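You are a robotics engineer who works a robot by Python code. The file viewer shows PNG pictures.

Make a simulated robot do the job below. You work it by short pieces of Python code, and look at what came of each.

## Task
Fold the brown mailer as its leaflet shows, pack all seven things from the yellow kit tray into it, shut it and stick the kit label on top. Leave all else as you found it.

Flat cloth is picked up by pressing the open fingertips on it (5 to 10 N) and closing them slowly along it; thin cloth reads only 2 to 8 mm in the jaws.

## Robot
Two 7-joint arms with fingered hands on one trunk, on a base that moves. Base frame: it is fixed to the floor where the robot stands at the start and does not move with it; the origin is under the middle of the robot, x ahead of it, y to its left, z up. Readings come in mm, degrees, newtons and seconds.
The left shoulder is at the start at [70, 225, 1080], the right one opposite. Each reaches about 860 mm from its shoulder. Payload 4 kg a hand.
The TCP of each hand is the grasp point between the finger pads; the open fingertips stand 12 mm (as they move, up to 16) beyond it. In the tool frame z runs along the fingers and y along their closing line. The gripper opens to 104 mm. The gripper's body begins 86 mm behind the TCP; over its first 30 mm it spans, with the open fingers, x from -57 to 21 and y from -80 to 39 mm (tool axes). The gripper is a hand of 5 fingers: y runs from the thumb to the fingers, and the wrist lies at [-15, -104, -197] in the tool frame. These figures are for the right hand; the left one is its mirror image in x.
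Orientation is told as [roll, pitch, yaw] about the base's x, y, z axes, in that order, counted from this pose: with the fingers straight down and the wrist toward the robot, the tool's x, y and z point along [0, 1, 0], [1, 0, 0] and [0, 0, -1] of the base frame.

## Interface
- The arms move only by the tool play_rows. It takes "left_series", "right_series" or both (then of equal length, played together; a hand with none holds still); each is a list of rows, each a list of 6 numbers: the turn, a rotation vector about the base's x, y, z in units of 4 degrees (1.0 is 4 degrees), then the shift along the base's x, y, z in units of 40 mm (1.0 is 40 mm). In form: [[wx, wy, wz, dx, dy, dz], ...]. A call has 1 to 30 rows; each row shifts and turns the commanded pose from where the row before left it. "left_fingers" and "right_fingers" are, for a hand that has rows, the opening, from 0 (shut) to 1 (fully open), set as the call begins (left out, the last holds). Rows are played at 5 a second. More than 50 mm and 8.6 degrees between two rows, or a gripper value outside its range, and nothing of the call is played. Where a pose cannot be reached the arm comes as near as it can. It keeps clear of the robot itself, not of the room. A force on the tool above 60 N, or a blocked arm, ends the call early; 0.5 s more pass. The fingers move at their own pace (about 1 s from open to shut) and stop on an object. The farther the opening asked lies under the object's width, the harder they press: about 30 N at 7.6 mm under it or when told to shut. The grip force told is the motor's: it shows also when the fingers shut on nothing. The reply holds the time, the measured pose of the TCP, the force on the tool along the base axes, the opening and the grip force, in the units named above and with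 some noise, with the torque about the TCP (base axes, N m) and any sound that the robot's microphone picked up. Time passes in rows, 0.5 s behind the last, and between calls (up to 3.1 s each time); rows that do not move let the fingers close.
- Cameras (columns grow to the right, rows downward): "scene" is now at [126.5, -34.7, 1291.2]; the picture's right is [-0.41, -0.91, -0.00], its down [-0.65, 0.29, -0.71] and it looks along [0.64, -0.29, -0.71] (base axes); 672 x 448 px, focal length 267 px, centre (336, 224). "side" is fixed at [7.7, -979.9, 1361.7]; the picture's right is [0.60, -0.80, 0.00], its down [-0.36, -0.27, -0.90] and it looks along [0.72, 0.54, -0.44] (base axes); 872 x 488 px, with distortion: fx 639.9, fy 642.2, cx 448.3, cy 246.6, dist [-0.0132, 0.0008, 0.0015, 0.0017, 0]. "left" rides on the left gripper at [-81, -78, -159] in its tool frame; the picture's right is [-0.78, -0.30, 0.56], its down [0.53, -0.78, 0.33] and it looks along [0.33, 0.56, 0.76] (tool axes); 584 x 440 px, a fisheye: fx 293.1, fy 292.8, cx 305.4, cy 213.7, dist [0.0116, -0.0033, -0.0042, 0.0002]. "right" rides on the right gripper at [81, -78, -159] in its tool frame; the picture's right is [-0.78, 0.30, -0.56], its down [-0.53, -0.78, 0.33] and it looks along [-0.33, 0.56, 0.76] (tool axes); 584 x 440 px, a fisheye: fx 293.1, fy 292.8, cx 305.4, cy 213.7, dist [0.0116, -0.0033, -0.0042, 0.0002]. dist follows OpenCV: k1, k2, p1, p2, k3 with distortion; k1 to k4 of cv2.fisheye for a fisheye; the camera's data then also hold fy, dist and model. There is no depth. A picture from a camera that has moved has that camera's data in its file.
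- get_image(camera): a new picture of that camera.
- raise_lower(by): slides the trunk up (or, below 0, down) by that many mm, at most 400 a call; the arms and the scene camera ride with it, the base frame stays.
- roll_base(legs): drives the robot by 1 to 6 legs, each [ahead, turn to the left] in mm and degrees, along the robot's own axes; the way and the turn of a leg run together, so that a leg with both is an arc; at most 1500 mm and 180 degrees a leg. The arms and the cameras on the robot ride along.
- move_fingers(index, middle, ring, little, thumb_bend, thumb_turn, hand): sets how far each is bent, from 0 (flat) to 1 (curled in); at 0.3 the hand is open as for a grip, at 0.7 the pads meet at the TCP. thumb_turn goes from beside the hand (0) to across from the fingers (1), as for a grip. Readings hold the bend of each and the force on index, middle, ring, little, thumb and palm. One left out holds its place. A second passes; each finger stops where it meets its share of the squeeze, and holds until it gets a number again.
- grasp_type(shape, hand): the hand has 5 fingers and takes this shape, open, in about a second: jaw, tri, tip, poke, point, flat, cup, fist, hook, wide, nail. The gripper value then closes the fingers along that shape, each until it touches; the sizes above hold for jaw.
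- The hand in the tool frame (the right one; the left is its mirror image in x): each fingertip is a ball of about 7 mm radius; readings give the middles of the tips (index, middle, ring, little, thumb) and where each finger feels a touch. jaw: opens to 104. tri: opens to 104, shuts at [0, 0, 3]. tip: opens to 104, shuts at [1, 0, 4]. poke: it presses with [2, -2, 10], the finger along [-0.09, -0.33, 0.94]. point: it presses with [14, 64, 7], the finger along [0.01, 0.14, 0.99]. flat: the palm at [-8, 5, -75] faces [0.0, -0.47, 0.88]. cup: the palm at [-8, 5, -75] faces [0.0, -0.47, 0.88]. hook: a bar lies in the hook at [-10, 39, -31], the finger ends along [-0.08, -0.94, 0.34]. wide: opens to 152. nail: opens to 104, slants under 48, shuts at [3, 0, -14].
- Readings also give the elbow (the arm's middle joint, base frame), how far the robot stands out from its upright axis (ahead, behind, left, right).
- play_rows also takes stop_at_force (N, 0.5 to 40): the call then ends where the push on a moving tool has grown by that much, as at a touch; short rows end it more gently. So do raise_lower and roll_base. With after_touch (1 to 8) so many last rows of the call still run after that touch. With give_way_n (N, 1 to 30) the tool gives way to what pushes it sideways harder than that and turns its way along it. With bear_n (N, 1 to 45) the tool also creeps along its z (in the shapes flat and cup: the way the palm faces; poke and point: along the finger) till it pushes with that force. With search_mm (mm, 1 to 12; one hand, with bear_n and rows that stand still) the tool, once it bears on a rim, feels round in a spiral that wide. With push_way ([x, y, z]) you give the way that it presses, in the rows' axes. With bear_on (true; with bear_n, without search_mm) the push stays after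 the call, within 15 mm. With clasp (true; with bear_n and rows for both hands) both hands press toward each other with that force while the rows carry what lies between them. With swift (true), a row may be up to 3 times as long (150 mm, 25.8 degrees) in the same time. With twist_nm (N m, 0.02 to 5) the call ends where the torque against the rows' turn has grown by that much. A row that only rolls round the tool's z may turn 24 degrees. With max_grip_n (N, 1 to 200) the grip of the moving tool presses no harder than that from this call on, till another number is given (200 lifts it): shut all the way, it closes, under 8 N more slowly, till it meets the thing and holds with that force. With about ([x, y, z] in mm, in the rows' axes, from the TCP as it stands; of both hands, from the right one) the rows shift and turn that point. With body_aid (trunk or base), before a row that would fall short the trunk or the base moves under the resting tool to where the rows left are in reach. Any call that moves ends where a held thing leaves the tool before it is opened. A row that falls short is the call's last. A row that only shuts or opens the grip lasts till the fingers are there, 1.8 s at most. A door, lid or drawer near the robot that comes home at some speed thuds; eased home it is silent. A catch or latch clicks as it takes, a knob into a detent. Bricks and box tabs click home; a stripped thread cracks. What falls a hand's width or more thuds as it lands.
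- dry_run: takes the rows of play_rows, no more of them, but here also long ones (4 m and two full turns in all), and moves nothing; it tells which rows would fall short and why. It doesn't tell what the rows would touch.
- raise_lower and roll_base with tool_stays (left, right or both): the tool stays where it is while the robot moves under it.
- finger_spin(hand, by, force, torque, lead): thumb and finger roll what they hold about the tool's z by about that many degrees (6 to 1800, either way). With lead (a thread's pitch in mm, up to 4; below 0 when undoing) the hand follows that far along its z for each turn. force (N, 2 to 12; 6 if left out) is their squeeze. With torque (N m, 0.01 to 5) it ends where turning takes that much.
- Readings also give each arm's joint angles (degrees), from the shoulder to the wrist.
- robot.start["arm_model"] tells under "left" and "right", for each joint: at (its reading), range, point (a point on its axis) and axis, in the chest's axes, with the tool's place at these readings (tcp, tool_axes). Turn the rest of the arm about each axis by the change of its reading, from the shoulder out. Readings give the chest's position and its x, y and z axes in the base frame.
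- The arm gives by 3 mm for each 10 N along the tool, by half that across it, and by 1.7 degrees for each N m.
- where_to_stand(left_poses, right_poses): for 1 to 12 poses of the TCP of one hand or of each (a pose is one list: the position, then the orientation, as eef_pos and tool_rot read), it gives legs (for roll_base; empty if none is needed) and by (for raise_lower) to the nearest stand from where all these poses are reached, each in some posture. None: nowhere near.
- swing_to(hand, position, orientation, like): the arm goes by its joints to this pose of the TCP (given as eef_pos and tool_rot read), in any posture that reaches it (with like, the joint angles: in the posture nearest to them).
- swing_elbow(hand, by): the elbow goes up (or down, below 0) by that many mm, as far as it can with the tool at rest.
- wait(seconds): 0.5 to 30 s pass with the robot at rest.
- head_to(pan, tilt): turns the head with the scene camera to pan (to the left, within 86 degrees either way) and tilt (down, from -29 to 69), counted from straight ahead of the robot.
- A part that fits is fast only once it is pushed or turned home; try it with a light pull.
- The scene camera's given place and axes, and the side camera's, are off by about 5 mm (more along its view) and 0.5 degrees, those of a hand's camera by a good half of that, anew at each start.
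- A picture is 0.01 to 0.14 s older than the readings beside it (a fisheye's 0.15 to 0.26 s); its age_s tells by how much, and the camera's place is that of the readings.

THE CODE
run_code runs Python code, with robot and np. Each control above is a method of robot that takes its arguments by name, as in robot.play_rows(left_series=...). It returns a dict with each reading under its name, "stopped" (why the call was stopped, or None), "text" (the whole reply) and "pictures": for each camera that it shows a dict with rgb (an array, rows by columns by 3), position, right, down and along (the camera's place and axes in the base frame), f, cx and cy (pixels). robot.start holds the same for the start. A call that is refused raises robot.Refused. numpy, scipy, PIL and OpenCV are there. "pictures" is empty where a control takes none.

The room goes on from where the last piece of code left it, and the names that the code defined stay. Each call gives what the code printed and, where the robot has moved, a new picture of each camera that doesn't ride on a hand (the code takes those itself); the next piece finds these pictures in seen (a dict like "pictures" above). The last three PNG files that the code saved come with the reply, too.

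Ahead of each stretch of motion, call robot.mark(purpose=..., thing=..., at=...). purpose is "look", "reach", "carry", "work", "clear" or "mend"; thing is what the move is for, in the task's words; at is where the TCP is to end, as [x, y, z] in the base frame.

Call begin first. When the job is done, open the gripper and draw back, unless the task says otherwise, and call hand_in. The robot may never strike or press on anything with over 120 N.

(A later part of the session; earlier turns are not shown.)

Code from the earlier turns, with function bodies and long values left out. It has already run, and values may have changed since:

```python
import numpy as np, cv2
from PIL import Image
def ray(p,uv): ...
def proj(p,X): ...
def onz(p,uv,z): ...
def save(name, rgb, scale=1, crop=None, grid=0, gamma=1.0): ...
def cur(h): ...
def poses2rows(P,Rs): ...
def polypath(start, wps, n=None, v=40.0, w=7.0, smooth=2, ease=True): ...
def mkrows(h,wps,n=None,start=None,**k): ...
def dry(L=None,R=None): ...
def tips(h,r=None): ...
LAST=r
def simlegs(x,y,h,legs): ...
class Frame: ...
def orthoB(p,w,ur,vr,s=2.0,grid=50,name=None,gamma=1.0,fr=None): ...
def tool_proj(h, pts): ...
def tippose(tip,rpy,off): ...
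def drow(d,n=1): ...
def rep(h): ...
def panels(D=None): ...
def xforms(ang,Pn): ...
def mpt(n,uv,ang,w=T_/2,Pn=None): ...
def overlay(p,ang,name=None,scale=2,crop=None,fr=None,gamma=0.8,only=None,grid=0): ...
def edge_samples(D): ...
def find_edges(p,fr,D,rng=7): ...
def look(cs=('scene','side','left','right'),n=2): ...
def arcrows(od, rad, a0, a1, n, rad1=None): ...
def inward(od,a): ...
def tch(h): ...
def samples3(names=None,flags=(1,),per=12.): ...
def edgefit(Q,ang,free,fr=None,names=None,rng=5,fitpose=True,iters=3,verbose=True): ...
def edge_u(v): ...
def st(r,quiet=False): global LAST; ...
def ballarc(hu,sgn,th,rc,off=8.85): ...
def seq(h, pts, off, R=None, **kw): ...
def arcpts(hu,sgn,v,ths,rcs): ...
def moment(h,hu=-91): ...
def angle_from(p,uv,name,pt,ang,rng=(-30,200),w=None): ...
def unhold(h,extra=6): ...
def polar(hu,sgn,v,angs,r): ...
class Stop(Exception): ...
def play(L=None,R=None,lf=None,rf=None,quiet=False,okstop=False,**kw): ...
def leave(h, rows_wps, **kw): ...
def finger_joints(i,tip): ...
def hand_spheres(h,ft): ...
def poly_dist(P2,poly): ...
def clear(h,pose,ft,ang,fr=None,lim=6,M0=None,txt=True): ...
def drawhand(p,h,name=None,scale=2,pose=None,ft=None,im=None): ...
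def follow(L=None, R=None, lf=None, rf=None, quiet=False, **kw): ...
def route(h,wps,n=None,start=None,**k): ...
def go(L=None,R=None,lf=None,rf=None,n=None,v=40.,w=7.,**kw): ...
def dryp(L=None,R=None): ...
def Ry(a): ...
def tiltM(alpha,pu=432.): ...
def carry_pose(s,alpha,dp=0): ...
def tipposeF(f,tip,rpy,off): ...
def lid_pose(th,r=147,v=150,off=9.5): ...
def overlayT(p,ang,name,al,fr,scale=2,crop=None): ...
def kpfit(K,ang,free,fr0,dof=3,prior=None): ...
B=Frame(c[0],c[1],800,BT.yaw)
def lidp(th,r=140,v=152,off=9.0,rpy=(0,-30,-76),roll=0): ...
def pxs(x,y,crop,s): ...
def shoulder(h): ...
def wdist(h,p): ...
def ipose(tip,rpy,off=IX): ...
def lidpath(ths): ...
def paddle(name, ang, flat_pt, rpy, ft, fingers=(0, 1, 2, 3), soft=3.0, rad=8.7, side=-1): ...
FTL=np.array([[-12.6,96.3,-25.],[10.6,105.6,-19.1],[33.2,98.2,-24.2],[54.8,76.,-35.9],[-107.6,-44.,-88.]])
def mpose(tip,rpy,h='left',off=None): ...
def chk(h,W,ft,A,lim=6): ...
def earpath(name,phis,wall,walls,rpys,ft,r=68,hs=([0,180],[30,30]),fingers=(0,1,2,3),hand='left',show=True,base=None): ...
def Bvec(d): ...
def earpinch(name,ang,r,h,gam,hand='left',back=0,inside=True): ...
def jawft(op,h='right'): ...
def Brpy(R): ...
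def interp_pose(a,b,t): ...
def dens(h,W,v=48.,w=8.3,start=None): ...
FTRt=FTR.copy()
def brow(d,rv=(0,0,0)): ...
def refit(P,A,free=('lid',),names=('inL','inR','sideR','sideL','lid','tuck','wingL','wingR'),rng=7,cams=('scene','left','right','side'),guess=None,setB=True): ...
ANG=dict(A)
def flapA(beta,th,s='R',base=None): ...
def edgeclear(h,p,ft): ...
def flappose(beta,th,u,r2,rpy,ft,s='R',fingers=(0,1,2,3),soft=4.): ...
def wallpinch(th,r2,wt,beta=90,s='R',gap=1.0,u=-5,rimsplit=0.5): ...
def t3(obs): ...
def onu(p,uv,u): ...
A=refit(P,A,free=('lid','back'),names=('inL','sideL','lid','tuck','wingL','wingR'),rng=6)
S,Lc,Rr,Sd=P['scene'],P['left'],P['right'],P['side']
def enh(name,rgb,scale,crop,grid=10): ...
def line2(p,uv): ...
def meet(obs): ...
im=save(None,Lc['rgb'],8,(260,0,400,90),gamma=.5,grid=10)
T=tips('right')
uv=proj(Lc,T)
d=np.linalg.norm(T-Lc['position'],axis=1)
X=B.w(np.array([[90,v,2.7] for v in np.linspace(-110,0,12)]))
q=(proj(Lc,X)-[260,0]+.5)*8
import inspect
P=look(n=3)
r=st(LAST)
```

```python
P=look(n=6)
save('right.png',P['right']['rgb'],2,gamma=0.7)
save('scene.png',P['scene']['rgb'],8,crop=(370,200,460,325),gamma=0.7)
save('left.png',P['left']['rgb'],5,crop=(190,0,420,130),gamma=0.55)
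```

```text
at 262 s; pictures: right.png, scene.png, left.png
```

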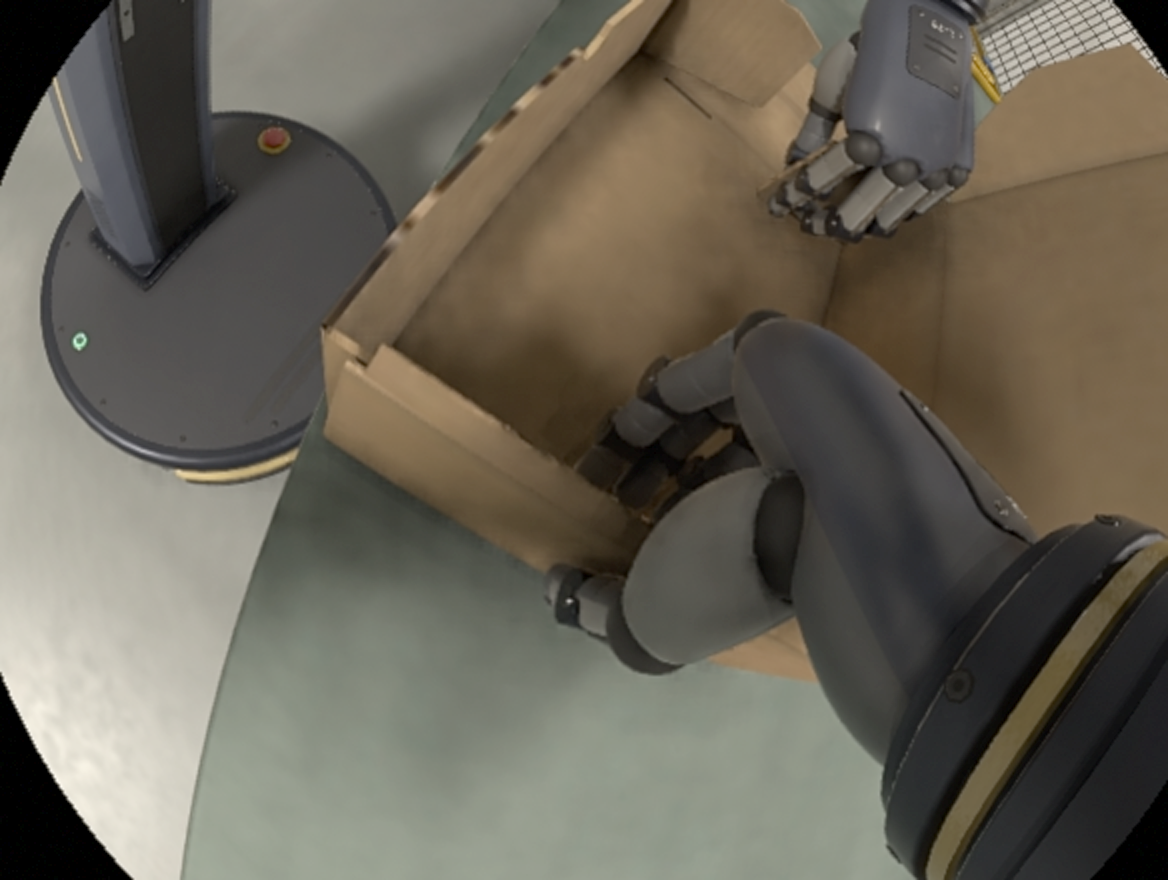

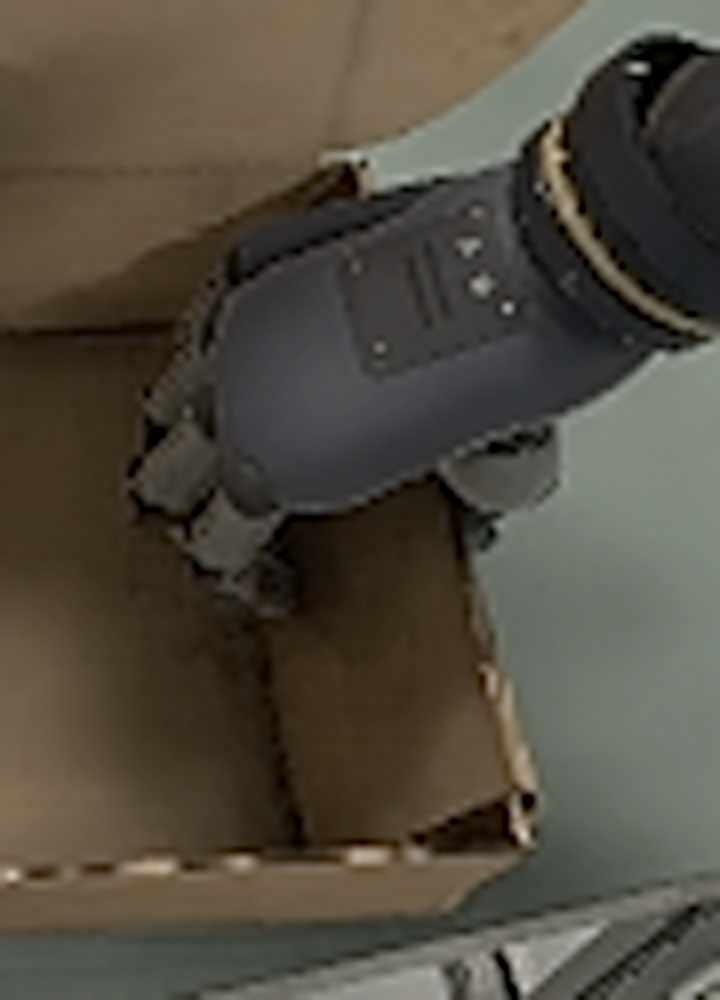

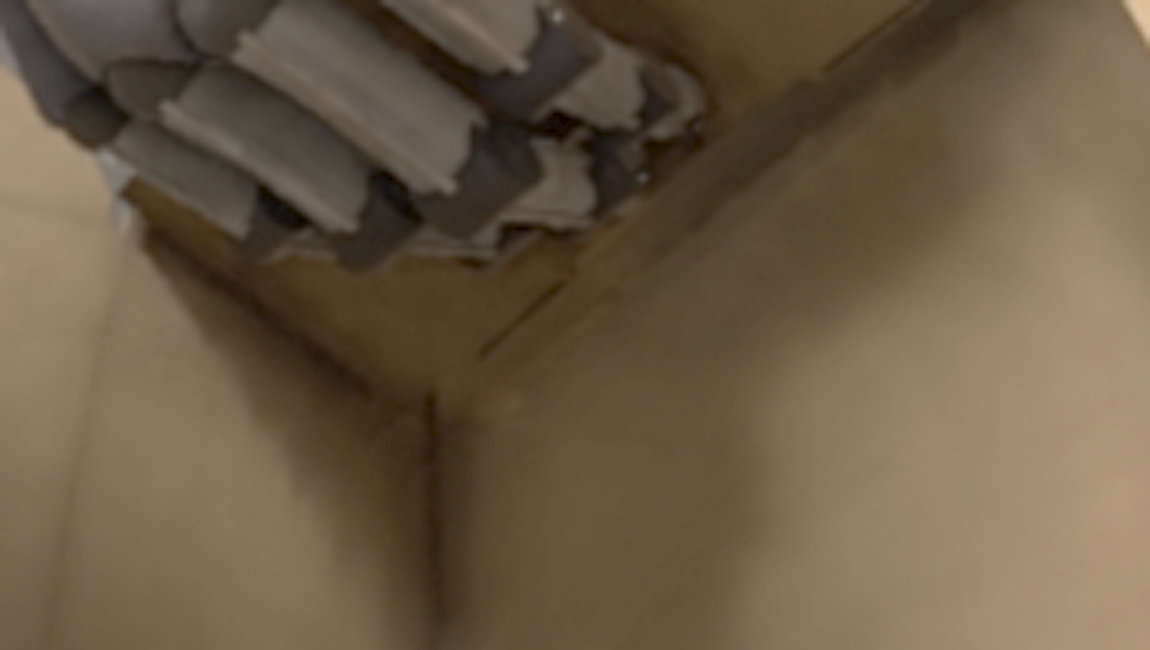

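```python
P=look(('right','left','side'),n=10)
save('right.png',P['right']['rgb'],10,crop=(145,140,255,240),gamma=0.8,grid=10)
save('side.png',P['side']['rgb'],8,crop=(490,400,640,488),gamma=0.6)
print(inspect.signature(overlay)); 
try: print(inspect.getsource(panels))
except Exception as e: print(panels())
```

```text
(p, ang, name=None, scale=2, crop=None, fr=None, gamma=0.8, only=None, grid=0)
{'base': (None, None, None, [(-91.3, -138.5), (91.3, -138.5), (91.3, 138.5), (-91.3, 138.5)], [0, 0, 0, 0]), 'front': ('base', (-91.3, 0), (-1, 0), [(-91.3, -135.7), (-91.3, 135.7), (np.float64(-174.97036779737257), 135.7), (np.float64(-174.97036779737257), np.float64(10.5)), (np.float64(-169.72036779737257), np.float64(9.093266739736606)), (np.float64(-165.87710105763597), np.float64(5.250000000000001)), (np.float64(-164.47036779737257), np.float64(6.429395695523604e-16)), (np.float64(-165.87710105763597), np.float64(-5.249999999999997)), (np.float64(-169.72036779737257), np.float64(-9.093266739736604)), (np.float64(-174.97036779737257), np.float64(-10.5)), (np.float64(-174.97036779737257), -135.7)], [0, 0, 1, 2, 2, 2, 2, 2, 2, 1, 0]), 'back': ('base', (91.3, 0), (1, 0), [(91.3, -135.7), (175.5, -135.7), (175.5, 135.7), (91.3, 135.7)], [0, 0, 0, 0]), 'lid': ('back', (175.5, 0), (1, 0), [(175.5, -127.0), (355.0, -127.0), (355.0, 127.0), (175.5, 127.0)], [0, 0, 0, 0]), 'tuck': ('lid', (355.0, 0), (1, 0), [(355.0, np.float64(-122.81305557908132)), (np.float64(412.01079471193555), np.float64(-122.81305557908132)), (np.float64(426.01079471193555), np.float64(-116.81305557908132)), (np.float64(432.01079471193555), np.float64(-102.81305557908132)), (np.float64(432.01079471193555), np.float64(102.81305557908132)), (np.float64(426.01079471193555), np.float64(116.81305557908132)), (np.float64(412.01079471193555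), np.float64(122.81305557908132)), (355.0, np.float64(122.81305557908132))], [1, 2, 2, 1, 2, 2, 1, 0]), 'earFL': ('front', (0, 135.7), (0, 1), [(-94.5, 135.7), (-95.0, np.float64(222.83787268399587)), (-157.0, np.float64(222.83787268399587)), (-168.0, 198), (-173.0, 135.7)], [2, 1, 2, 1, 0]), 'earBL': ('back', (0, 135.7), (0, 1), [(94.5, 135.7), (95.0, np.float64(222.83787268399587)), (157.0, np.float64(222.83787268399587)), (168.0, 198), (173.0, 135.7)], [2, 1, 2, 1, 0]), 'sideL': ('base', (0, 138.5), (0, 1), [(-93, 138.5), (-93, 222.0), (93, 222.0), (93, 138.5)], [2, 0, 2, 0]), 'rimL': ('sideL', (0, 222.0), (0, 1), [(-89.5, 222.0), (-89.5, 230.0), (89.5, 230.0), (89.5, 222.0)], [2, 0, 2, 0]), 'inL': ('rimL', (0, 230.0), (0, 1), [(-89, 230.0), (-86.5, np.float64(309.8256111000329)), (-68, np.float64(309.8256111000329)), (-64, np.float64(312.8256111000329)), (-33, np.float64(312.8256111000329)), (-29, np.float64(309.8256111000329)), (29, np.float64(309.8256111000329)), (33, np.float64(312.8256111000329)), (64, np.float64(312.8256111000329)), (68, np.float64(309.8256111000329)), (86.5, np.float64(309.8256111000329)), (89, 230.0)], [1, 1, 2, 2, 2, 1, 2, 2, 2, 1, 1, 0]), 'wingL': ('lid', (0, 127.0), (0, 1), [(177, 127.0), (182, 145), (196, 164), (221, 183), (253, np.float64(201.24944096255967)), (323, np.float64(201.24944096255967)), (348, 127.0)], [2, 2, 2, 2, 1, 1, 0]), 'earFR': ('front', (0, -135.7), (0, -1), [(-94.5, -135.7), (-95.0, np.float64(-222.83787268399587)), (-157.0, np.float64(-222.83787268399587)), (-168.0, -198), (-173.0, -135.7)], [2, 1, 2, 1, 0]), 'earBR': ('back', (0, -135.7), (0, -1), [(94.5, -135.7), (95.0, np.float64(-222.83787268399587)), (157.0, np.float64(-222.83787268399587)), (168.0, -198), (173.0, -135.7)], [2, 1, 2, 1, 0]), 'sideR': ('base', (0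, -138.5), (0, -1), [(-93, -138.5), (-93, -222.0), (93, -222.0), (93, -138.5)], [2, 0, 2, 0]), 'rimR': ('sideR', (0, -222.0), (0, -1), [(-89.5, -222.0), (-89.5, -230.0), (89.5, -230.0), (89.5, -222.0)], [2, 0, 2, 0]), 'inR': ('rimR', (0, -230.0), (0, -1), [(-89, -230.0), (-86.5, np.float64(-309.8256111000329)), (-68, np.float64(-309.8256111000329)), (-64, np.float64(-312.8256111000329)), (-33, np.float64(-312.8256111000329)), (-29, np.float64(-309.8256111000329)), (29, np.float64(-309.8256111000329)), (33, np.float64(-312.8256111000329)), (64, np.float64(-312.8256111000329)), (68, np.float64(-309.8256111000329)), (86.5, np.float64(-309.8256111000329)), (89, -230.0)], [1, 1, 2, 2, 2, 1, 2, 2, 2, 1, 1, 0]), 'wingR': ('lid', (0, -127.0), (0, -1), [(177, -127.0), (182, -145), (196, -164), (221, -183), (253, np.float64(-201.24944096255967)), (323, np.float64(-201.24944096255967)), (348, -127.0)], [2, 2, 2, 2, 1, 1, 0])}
at 262 s; pictures: right.png, side.png
```

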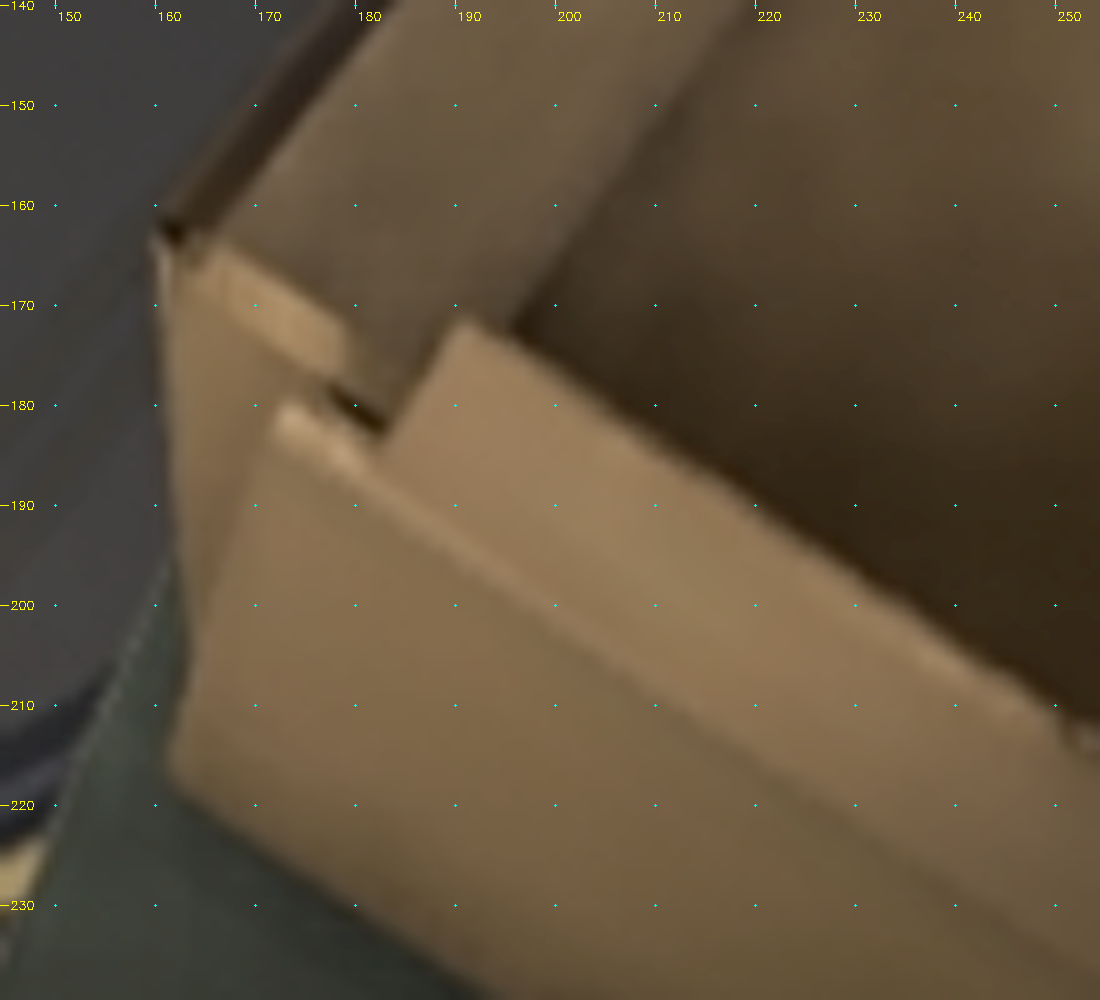

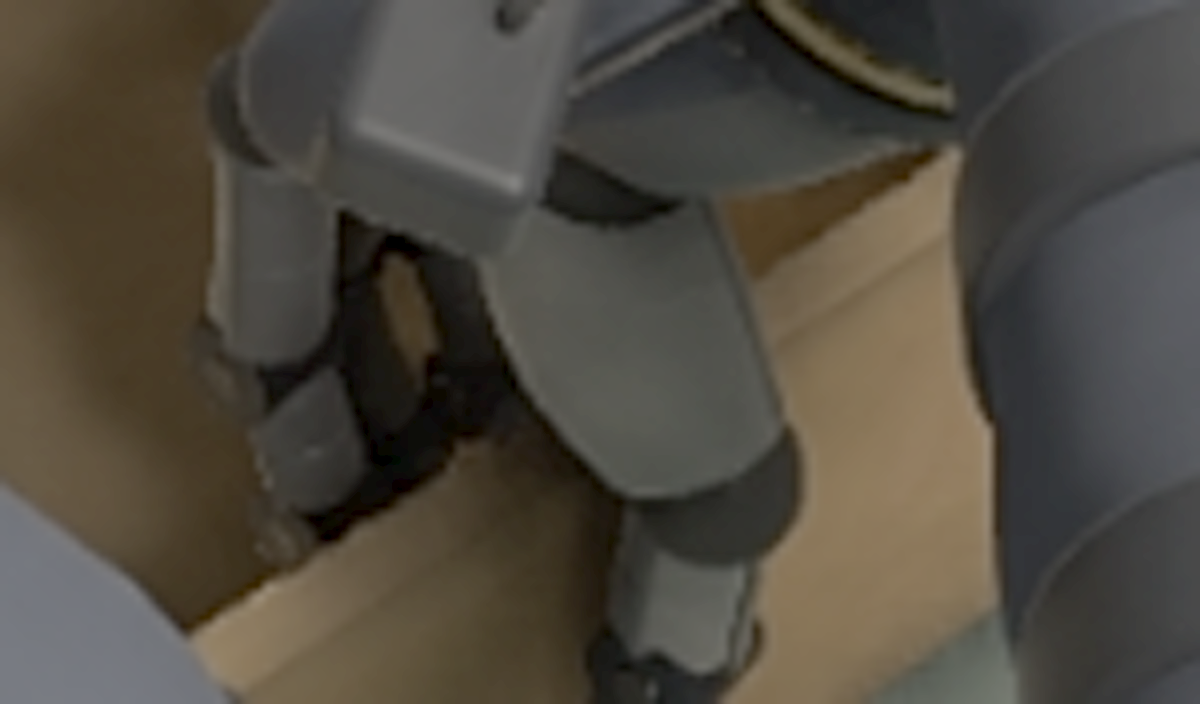

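```python
P=look(('left','scene'),n=24)
import cv2
from PIL import Image
im=P['left']['rgb'].astype(np.float32)
c=im[0:110,240:420]
g=c.sum(2)
lo,hi=np.percentile(g[g>0],[2,75])
gg=np.clip((g-lo)/(hi-lo),0,1)
big=cv2.resize(gg,None,fx=7,fy=7,interpolation=cv2.INTER_CUBIC)
Image.fromarray((np.clip(big,0,1)*255).astype(np.uint8)).save('a.png')
# colour ratio
ra=(c[...,0]+1)/(c[...,1]+1)
lo,hi=np.percentile(ra,[10,99.5]); big=cv2.resize(np.clip((ra-lo)/(hi-lo),0,1),None,fx=7,fy=7,interpolation=cv2.INTER_CUBIC)
Image.fromarray((np.clip(big,0,1)*255).astype(np.uint8)).save('b.png')
A=flapA(90,161); A['rimR']=90; A['inR']=71; A['front']=82; A['back']=90
overlay(P['left'],A,'c.png',7,(240,0,420,110),only=['inR','base','back'],gamma=0.55)
for c_ in P: print(c_,B.l(P[c_]['position']).round(1))
```

```text
left [-109.6  133.8  153.4]
scene [-247.5   56.4  578.4]
at 262 s; pictures: a.png, b.png, c.png
```

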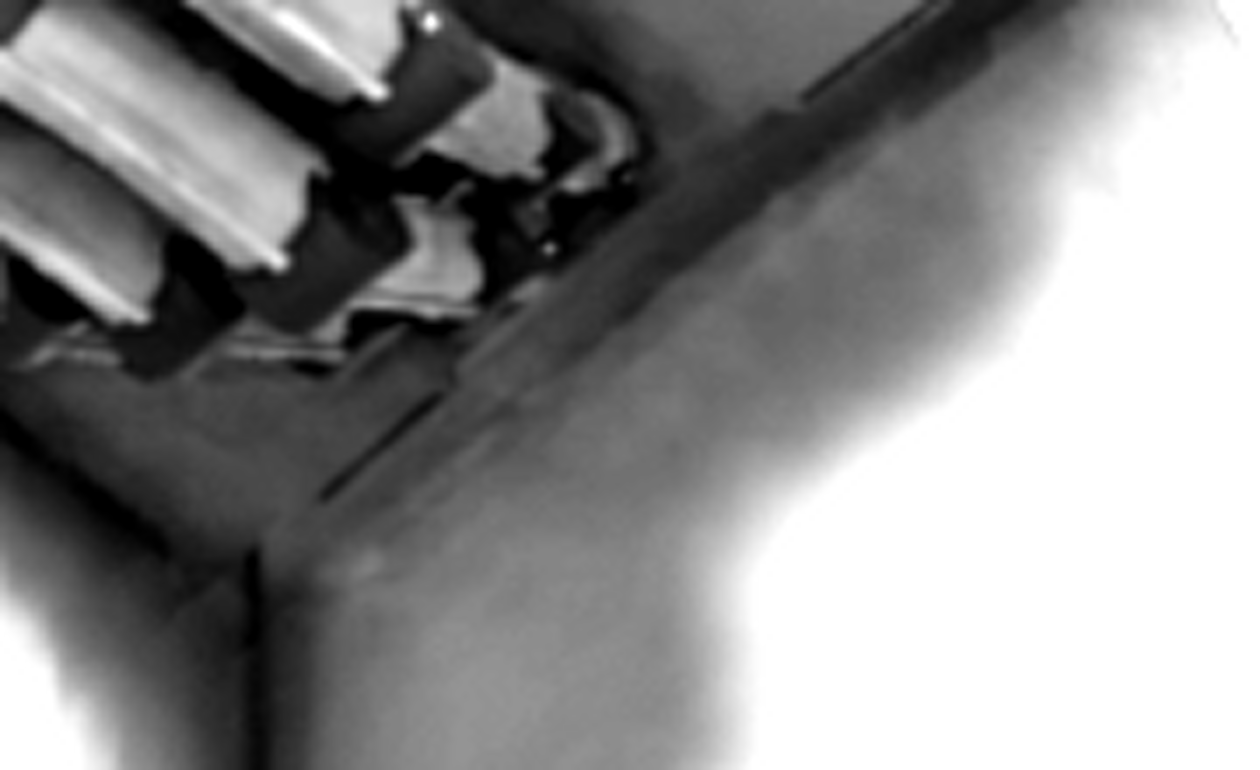

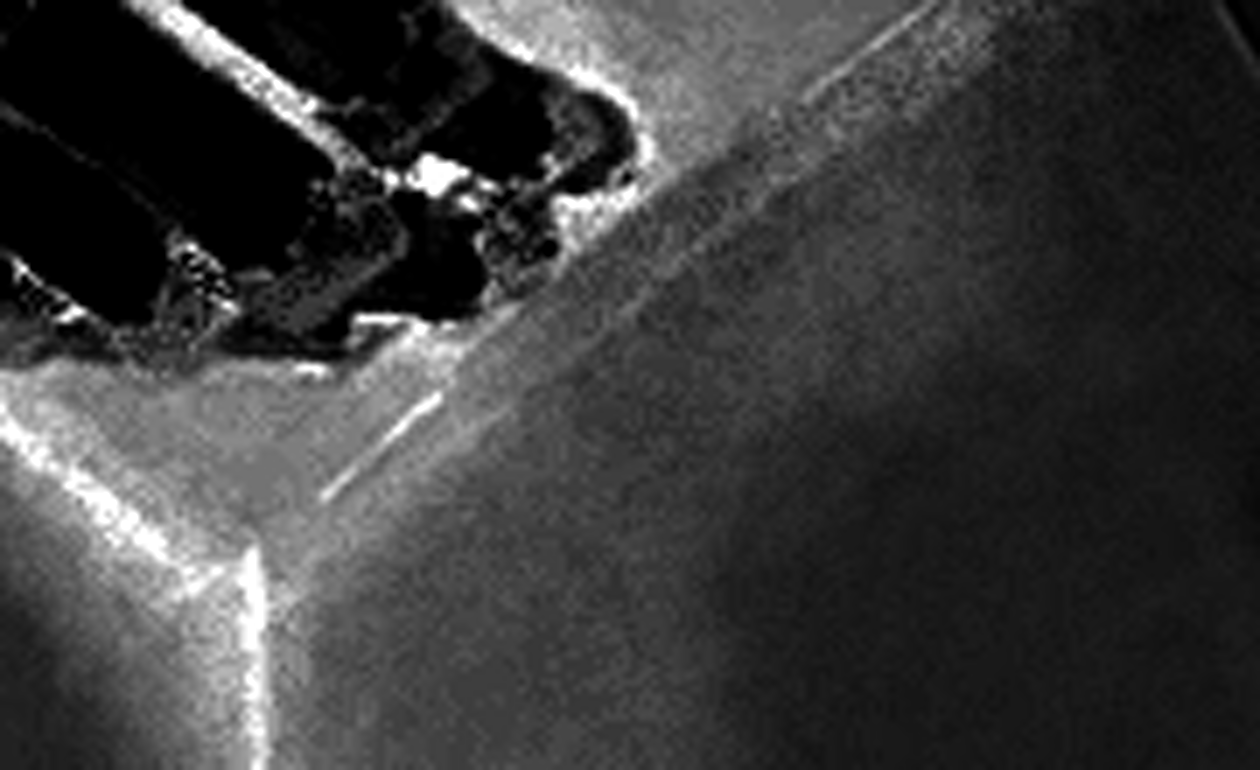

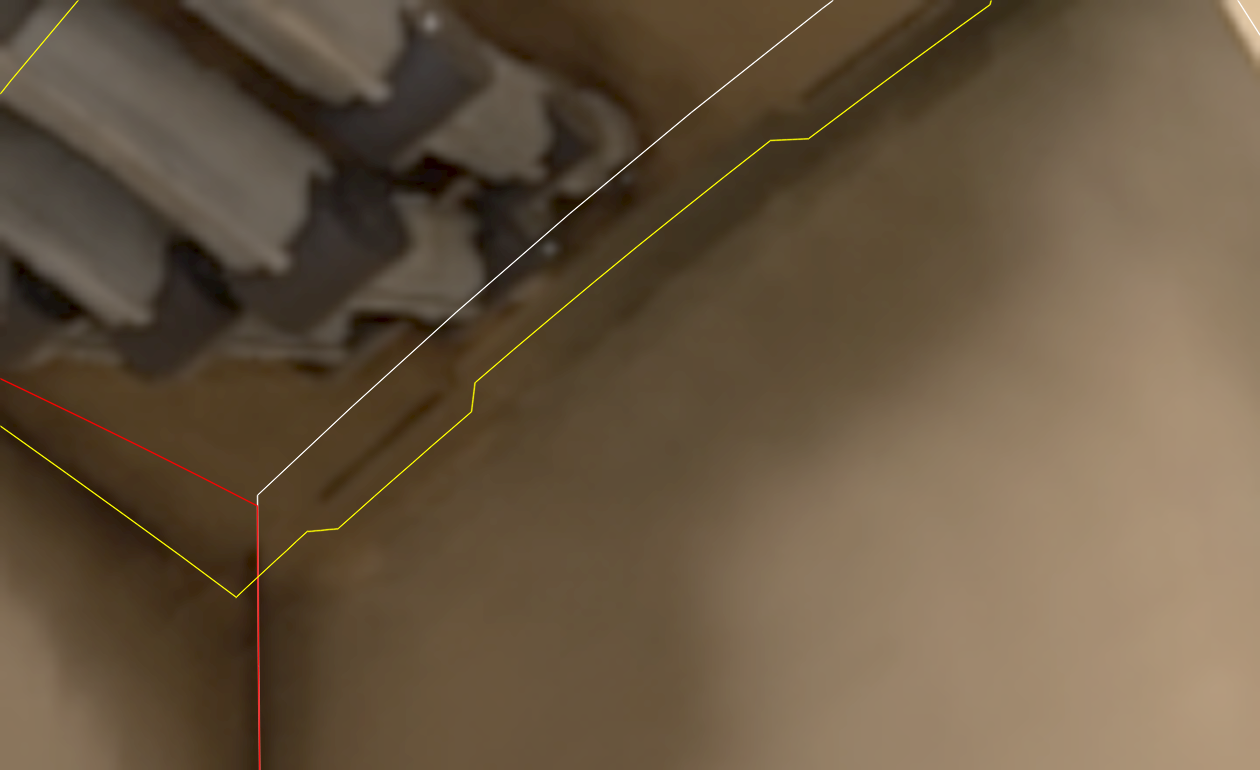

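```python
import types
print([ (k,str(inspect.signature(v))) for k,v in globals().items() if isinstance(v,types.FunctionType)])
print(np.array(FTL)); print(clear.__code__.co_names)
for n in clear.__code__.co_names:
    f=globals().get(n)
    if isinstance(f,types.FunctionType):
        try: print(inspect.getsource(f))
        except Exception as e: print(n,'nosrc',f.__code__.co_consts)
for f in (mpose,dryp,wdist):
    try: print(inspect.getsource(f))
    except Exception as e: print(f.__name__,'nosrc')
```

```text
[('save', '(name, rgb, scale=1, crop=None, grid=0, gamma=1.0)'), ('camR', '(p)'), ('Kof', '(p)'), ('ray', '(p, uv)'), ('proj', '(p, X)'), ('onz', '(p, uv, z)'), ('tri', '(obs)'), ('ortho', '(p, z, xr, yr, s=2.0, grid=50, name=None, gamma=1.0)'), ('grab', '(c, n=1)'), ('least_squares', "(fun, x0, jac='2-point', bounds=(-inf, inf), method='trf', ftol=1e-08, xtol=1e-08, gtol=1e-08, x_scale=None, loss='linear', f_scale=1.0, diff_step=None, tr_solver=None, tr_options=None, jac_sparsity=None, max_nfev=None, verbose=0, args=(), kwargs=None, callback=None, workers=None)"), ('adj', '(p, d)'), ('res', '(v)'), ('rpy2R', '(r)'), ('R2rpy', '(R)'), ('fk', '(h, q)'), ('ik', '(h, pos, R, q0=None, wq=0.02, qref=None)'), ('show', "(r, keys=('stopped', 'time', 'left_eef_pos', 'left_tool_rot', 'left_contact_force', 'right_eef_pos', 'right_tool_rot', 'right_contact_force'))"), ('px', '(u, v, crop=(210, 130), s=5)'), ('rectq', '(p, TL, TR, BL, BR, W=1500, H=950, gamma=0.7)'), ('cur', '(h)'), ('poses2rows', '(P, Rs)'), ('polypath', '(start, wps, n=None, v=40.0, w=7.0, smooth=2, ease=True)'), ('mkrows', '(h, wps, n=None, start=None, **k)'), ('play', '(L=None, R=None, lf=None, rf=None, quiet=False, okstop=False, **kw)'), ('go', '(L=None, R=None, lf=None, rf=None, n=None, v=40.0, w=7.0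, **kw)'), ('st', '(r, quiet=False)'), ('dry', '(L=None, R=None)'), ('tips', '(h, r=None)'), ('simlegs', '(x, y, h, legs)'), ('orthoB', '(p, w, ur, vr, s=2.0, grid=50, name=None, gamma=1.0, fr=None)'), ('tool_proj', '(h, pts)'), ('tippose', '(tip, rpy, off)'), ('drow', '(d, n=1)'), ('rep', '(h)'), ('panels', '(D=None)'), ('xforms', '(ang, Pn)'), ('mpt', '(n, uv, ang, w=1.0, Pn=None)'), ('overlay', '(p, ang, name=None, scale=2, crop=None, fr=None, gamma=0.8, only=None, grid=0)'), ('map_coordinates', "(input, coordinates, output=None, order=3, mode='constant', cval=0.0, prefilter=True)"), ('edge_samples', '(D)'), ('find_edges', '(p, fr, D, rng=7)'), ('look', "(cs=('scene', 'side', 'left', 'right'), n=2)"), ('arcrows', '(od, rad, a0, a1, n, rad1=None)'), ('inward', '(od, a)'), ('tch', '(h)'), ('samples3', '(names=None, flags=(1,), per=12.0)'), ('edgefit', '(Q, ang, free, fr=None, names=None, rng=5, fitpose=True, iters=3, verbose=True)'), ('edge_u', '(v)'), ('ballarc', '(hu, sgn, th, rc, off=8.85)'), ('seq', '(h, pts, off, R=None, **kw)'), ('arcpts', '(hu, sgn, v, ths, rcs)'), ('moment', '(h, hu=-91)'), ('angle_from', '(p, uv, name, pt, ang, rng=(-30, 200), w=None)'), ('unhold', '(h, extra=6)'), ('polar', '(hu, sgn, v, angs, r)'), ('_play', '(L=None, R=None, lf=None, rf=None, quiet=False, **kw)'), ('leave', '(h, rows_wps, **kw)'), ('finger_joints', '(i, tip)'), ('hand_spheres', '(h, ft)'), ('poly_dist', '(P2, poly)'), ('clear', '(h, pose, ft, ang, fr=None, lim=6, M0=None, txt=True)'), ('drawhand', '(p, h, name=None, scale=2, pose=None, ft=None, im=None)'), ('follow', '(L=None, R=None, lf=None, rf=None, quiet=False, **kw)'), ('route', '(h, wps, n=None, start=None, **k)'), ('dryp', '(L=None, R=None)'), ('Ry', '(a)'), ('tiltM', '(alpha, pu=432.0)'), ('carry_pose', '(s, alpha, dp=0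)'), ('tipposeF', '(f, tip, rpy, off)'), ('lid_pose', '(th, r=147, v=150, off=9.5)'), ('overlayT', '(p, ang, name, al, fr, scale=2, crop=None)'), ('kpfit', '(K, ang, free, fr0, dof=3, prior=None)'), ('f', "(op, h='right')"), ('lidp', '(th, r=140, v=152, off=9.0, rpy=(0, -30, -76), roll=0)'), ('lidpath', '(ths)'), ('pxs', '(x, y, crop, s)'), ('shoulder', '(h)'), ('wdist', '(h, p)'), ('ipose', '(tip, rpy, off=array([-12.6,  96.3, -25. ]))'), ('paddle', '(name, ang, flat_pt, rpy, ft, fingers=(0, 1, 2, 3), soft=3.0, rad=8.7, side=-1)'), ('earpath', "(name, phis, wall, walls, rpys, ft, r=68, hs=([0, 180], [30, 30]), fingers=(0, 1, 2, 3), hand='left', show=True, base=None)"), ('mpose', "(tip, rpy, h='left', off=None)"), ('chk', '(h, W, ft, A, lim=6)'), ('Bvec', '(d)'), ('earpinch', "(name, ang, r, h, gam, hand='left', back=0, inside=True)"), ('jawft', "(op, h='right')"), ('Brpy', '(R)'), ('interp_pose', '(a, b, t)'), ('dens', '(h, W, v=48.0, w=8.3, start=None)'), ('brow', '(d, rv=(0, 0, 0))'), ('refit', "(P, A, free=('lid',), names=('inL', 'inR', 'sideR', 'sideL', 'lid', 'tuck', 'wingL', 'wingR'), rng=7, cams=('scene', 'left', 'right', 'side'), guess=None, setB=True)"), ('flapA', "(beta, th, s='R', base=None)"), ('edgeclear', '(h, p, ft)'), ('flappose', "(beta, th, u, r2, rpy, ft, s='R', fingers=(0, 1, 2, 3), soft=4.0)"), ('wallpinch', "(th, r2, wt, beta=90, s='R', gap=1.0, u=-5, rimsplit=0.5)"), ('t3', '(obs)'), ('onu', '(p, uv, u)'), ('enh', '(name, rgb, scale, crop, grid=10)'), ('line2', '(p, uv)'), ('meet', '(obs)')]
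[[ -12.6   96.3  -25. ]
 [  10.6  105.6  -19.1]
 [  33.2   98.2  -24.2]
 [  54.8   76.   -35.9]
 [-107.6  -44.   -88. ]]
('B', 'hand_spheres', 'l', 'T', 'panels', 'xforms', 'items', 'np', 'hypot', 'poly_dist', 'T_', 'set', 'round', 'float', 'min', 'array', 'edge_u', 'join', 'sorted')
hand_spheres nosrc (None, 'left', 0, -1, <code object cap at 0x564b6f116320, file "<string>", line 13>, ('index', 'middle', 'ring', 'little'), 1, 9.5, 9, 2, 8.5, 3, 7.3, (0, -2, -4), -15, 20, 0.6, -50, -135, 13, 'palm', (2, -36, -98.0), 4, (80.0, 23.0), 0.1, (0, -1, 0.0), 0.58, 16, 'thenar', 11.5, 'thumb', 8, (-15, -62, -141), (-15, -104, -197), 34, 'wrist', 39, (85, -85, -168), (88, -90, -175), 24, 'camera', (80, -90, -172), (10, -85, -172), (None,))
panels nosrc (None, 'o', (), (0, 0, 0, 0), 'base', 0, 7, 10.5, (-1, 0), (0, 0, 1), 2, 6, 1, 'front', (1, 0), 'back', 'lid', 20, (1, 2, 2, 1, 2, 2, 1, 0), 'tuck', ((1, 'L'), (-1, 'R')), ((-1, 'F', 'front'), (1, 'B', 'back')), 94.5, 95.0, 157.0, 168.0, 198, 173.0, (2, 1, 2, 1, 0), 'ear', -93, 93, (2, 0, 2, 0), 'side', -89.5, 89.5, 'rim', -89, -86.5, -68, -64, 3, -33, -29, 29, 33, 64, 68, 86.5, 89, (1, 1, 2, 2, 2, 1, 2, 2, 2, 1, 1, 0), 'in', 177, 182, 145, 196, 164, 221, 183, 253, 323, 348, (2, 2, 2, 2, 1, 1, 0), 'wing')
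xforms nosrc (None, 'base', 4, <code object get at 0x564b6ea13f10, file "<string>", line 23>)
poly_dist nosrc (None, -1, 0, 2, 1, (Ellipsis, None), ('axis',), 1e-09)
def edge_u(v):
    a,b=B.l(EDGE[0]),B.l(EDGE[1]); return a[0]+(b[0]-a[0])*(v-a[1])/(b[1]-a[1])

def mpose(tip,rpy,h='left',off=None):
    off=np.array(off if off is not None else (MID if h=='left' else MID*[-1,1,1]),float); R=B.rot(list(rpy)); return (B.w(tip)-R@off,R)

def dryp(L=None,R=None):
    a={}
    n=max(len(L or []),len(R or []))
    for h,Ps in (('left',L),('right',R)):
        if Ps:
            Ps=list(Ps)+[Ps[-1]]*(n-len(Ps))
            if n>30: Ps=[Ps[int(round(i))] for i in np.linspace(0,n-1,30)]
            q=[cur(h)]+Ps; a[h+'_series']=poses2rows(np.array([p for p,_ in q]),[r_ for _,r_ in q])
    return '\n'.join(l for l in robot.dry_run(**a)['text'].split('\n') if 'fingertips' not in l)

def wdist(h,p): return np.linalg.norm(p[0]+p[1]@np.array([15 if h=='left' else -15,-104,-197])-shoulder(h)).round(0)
at 262 s; pictures: none, as the robot has not moved
```

```python
hs=hand_spheres('left',FTL); print(type(hs),len(hs),hs[0] if isinstance(hs,list) else [np.shape(x) for x in hs])
def HS(h,pose,ft):
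    hs=hand_spheres(h,ft)
    if isinstance(hs,tuple): C,r,n=hs
    else: C=np.array([x[0] for x in hs]); r=np.array([x[1] for x in hs]); n=[x[2] for x in hs]
    return pose[0]+np.array(C)@pose[1].T,np.array(r),n
def hh(pL,fL,pR,fR):
    a,ra,na=HS('left',pL,fL); b,rb,nb=HS('right',pR,fR)
    D=np.linalg.norm(a[:,None]-b[None],axis=2)-ra[:,None]-rb[None]
    i,j=np.unravel_index(D.argmin(),D.shape); return round(float(D[i,j]),1),na[i],nb[j]
A=flapA(90,160); A.update(rimR=45,inR=115,front=82,back=86,earBL=77,earFR=90,earBR=90)
fR=np.array(LAST['right_fingertips']); pR=cur('right')
for yaw in (-50,-60,-68,-75):
  for pit in (0,-10):
    for u in (-58,-66):
        p=mpose((u,-136,98),(0,pit,yaw))
        print(yaw,pit,u,hh(p,FTL,pR,fR),wdist('left',p),[B.l(p[0]+p[1]@t).round(0).tolist() for t in np.array(FTL)[:3]],clear('left',p,FTL,A,lim=5))
```

```text
<class 'tuple'> 2 [(138, 4), (138,)]
Traceback (most recent call last):
  File "code137", line 17, in <module>
    print(yaw,pit,u,hh(p,FTL,pR,fR),wdist('left',p),[B.l(p[0]+p[1]@t).round(0).tolist() for t in np.array(FTL)[:3]],clear('left',p,FTL,A,lim=5))
                    ~~^^^^^^^^^^^^^
  File "code137", line 8, in hh
    a,ra,na=HS('left',pL,fL); b,rb,nb=HS('right',pR,fR)
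            ~~^^^^^^^^^^^^^^
  File "code137", line 4, in HS
    if isinstance(hs,tuple): C,r,n=hs
                             ^^^^^
ValueError: not enough values to unpack (expected 3, got 2)
at 262 s; pictures: none, as the robot has not moved
```

```python
def HS(h,pose,ft):
    S,n=hand_spheres(h,ft); return pose[0]+S[:,:3]@pose[1].T,S[:,3],n
for yaw in (-50,-60,-68,-75):
  for pit in (0,-10):
    for u in (-58,-66):
        p=mpose((u,-136,98),(0,pit,yaw))
        print(yaw,pit,u,hh(p,FTL,pR,fR),wdist('left',p),[B.l(p[0]+p[1]@t).round(0).tolist() for t in np.array(FTL)[:3]],clear('left',p,FTL,A,lim=5))
```

```text
-50 0 -58 (10.7, np.str_('little'), np.str_('palm')) 300.0 [[-82.0, -144.0, 104.0], [-58.0, -136.0, 98.0], [-45.0, -116.0, 103.0]] middle-rimR:-0.2, middle-inR:-0.2, middle-earFR:4.7
-50 0 -66 (18.6, np.str_('little'), np.str_('palm')) 297.0 [[-90.0, -144.0, 104.0], [-66.0, -136.0, 98.0], [-53.0, -116.0, 103.0]] middle-rimR:-0.2, middle-inR:-0.2
-50 -10 -58 (12.4, np.str_('little'), np.str_('palm')) 294.0 [[-82.0, -143.0, 102.0], [-58.0, -136.0, 98.0], [-46.0, -115.0, 102.0]] middle-rimR:-0.2, middle-inR:-0.2, middle-earFR:4.7
-50 -10 -66 (20.3, np.str_('little'), np.str_('palm')) 292.0 [[-90.0, -143.0, 102.0], [-66.0, -136.0, 98.0], [-54.0, -115.0, 102.0]] middle-rimR:-0.2, middle-inR:-0.2
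-60 0 -58 (1.8, np.str_('little'), np.str_('palm')) 295.0 [[-83.0, -140.0, 104.0], [-58.0, -136.0, 98.0], [-42.0, -118.0, 103.0]] middle-rimR:-0.2, middle-inR:-0.2, middle-earFR:4.7
-60 0 -66 (9.7, np.str_('little'), np.str_('palm')) 292.0 [[-91.0, -140.0, 104.0], [-66.0, -136.0, 98.0], [-50.0, -118.0, 103.0]] middle-rimR:-0.2, middle-inR:-0.2
-60 -10 -58 (3.0, np.str_('little'), np.str_('palm')) 289.0 [[-83.0, -139.0, 102.0], [-58.0, -136.0, 98.0], [-43.0, -118.0, 102.0]] middle-rimR:-0.2, middle-inR:-0.2, middle-earFR:4.7, index-rimR:4.7, index-inR:4.7
-60 -10 -66 (10.9, np.str_('little'), np.str_('palm')) 286.0 [[-91.0, -139.0, 102.0], [-66.0, -136.0, 98.0], [-51.0, -118.0, 102.0]] middle-rimR:-0.2, middle-inR:-0.2, index-rimR:4.8, index-inR:4.9
-68 0 -58 (-4.5, np.str_('little'), np.str_('palm')) 299.0 [[-83.0, -136.0, 104.0], [-58.0, -136.0, 98.0], [-40.0, -121.0, 103.0]] middle-rimR:-0.2, middle-inR:-0.2, middle-earFR:4.7
-68 0 -66 (3.3, np.str_('little'), np.str_('palm')) 295.0 [[-91.0, -136.0, 104.0], [-66.0, -136.0, 98.0], [-48.0, -121.0, 103.0]] middle-rimR:-0.2, middle-inR:-0.2
-68 -10 -58 (-4.1, np.str_('little'), np.str_('palm')) 293.0 [[-83.0, -135.0, 102.0], [-58.0, -136.0, 98.0], [-40.0, -120.0, 102.0]] middle-rimR:-0.2, middle-inR:-0.2, index-rimR:3.6, index-inR:3.6, middle-earFR:4.7
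-68 -10 -66 (3.9, np.str_('little'), np.str_('palm')) 289.0 [[-91.0, -135.0, 102.0], [-66.0, -136.0, 98.0], [-48.0, -120.0, 102.0]] middle-rimR:-0.2, middle-inR:-0.2, index-rimR:3.7, index-inR:3.8
-75 0 -58 (-9.9, np.str_('little'), np.str_('palm')) 308.0 [[-83.0, -133.0, 104.0], [-58.0, -136.0, 98.0], [-38.0, -123.0, 103.0]] middle-rimR:-0.2, middle-inR:-0.2, middle-earFR:4.7
-75 0 -66 (-2.2, np.str_('little'), np.str_('palm')) 303.0 [[-91.0, -133.0, 104.0], [-66.0, -136.0, 98.0], [-46.0, -123.0, 103.0]] middle-rimR:-0.2, middle-inR:-0.2
-75 -10 -58 (-9.0, np.str_('little'), np.str_('palm')) 303.0 [[-83.0, -132.0, 102.0], [-58.0, -136.0, 98.0], [-38.0, -122.0, 102.0]] middle-rimR:-0.2, middle-inR:-0.2, index-rimR:3.4, index-inR:3.4, middle-earFR:4.7
-75 -10 -66 (-1.2, np.str_('little'), np.str_('palm')) 298.0 [[-91.0, -132.0, 102.0], [-66.0, -136.0, 98.0], [-46.0, -122.0, 102.0]] middle-rimR:-0.2, middle-inR:-0.2, index-rimR:3.5, index-inR:3.5
at 262 s; pictures: none, as the robot has not moved
```

```python
pp=mpose((-64,-136,104),(0,-10,-58))
pre=(pp[0]+Bvec([-10,35,22]),pp[1])
W=route('left',[B.pose([25,128,65],[14,0,-68]),B.pose([0,120,128],[8,-3,-66]),pre])
W=dens('left',W)
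print(len(W),dryp(L=W+[pp]))
print(B.l(pre[0]), hh(pre,FTL,pR,fR))
for p in W[:8]: print(B.l(p[0]).round(0),clear('left',p,jawft(0.3,'left'),A,lim=3))
```

```text
9 left hand would fall short: row 5, 6, 7 (row 5: joint 4 at its end (1 is at the shoulder); short by 8.0 mm and 1.0 degrees; another posture of the arm reaches the last pose; with body_aid the robot looks for a place from which the rows are in reach)
[-136.34106124  -21.23649422   88.85292436] (29.4, np.str_('ring'), np.str_('palm'))
[ 27. 112.  38.] thumb-earBL:2.4
[ 22. 127.  73.] thumb-earBL:-4.5
[  7. 122. 110.] 
[-14. 106. 124.] 
[-41.  77. 116.] 
[-68.  49. 108.] 
[-96.  21. 101.] thumb-front:2.0
[-123.   -7.   93.] middle-front:0.2
at 262 s; pictures: scene, side
```

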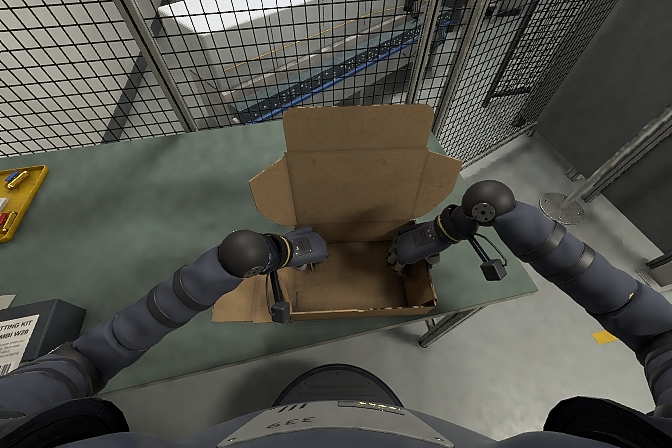

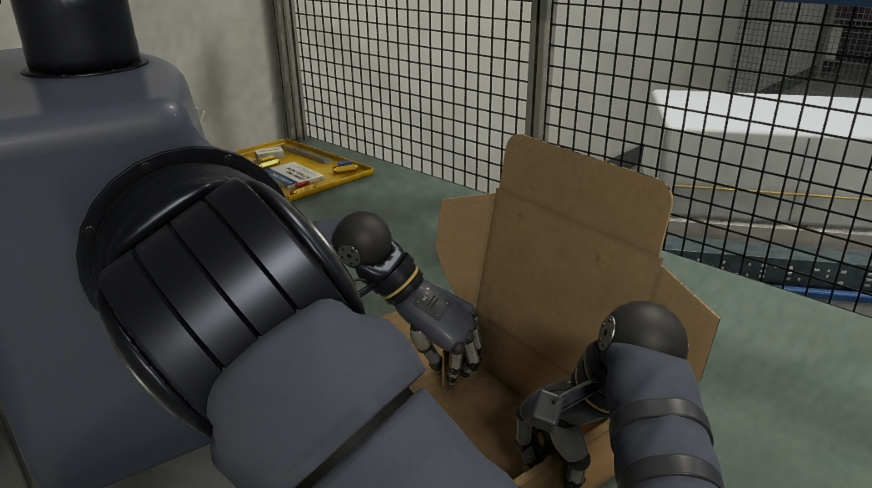

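```python
W1=dens('left',route('left',[B.pose([27,128,60],[14,-2,-68]),B.pose([-5,112,112],[4,-12,-66])]))
print(B.l(W1[-1][0]+W1[-1][1]@np.array(FTL[1])).round(0))
W2=dens('left',route('left',[mpose((-45,-55,135),(0,-14,-62)),mpose((-66,-118,116),(0,-10,-58)),pp],start=W1[-1]),start=W1[-1])
print(len(W1),len(W2),dryp(L=W1+W2))
for p in W1: print(B.l(p[0]).round(0),wdist('left',p),clear('left',p,jawft(0.3,'left'),A,lim=3))
for p in W1[-1:]+W2: print(B.l(p[0]).round(0),wdist('left',p),hh(p,FTL,pR,fR),clear('left',p,FTL,A,lim=6))
print(FTRt)
```

```text
[ 44.  25. 153.]
5 7 left hand would fall short: row 8, 9 (row 8: joint 4 at its end (1 is at the shoulder); short by 36.0 mm and 1.0 degrees; another posture of the arm reaches the last pose; with body_aid the robot looks for a place from which the rows are in reach)
[ 28. 111.  34.] 309.0 
[ 27. 128.  61.] 292.0 thumb-earBL:-8.9
[ 14. 121.  81.] 278.0 
[  1. 115. 102.] 265.0 
[ -5. 112. 112.] 258.0 
[ -5. 112. 112.] 258.0 (101.0, np.str_('index'), np.str_('palm')) 
[-19. 100. 109.] 250.0 (88.4, np.str_('index'), np.str_('palm')) 
[-46.  75. 103.] 237.0 (64.9, np.str_('middle'), np.str_('palm')) 
[-73.  51.  97.] 228.0 (45.1, np.str_('middle'), np.str_('palm')) 
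[-100.   26.   91.] 226.0 (33.0, np.str_('middle'), np.str_('palm')) 
[-115.   -7.   85.] 242.0 (18.5, np.str_('ring'), np.str_('palm')) 
[-128.  -41.   77.] 266.0 (17.6, np.str_('ring'), np.str_('palm')) 
[-126.  -56.   67.] 283.0 (11.0, np.str_('little'), np.str_('palm')) middle-rimR:5.5, middle-inR:5.5
[[ 12.6  96.3 -25. ]
 [-10.6 105.6 -19.1]
 [-33.2  98.2 -24.2]
 [-54.8  76.  -35.9]
 [ 40.6  58.  -47. ]]
at 262 s; pictures: scene, side
```

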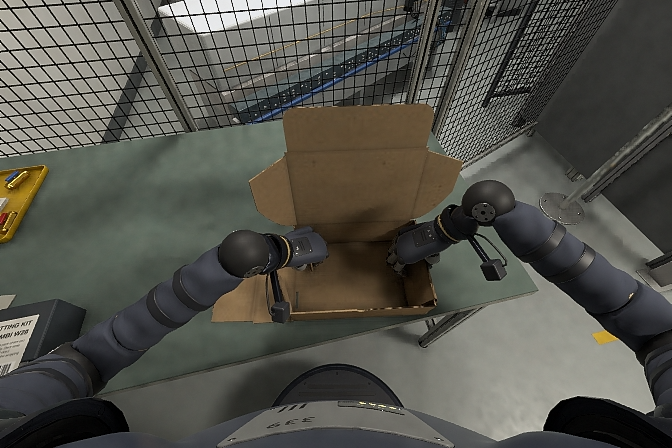

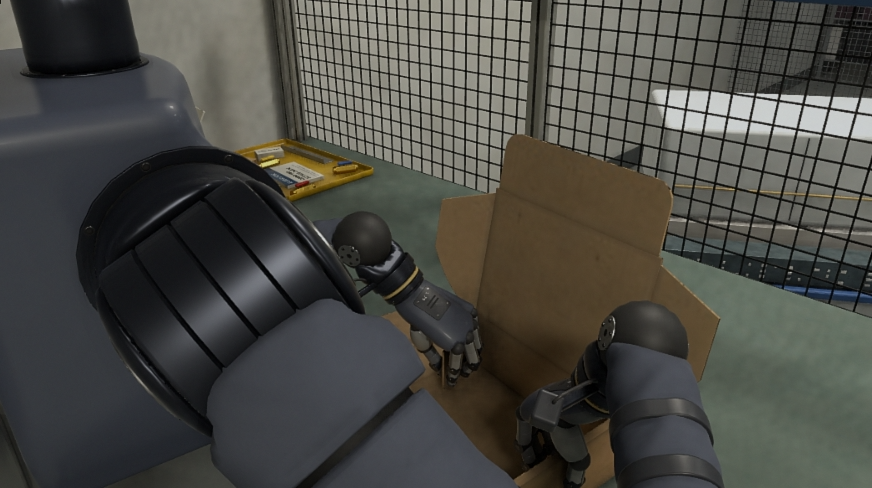

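```python
W1=dens('left',route('left',[B.pose([27,126,66],[14,-2,-68]),B.pose([0,108,108],[2,-12,-72])]))
W2=dens('left',route('left',[mpose((-40,-52,118),(0,-16,-76)),mpose((-66,-112,112),(0,-12,-64)),pp],start=W1[-1]),start=W1[-1])
print(len(W1),len(W2),dryp(L=W1+W2))
for p in W1[-1:]+W2: print(B.l(p[0]).round(0),wdist('left',p),hh(p,FTL,pR,fR),clear('left',p,FTL,A,lim=6))
```

```text
5 7 every row is in reach
[ -0. 108. 108.] 283.0 (94.1, np.str_('middle'), np.str_('palm')) 
[-13.  96. 102.] 278.0 (79.6, np.str_('middle'), np.str_('palm')) 
[-38.  72.  89.] 272.0 (51.6, np.str_('middle'), np.str_('palm')) 
[-64.  48.  76.] 269.0 (31.1, np.str_('middle'), np.str_('palm')) 
[-87.  20.  71.] 262.0 (19.3, np.str_('ring'), np.str_('palm')) 
[-108.  -11.   71.] 259.0 (10.7, np.str_('ring'), np.str_('palm')) 
[-123.  -41.   69.] 272.0 (13.8, np.str_('little'), np.str_('palm')) 
[-126.  -56.   67.] 283.0 (11.0, np.str_('little'), np.str_('palm')) middle-rimR:5.5, middle-inR:5.5
at 262 s; pictures: scene, side
```

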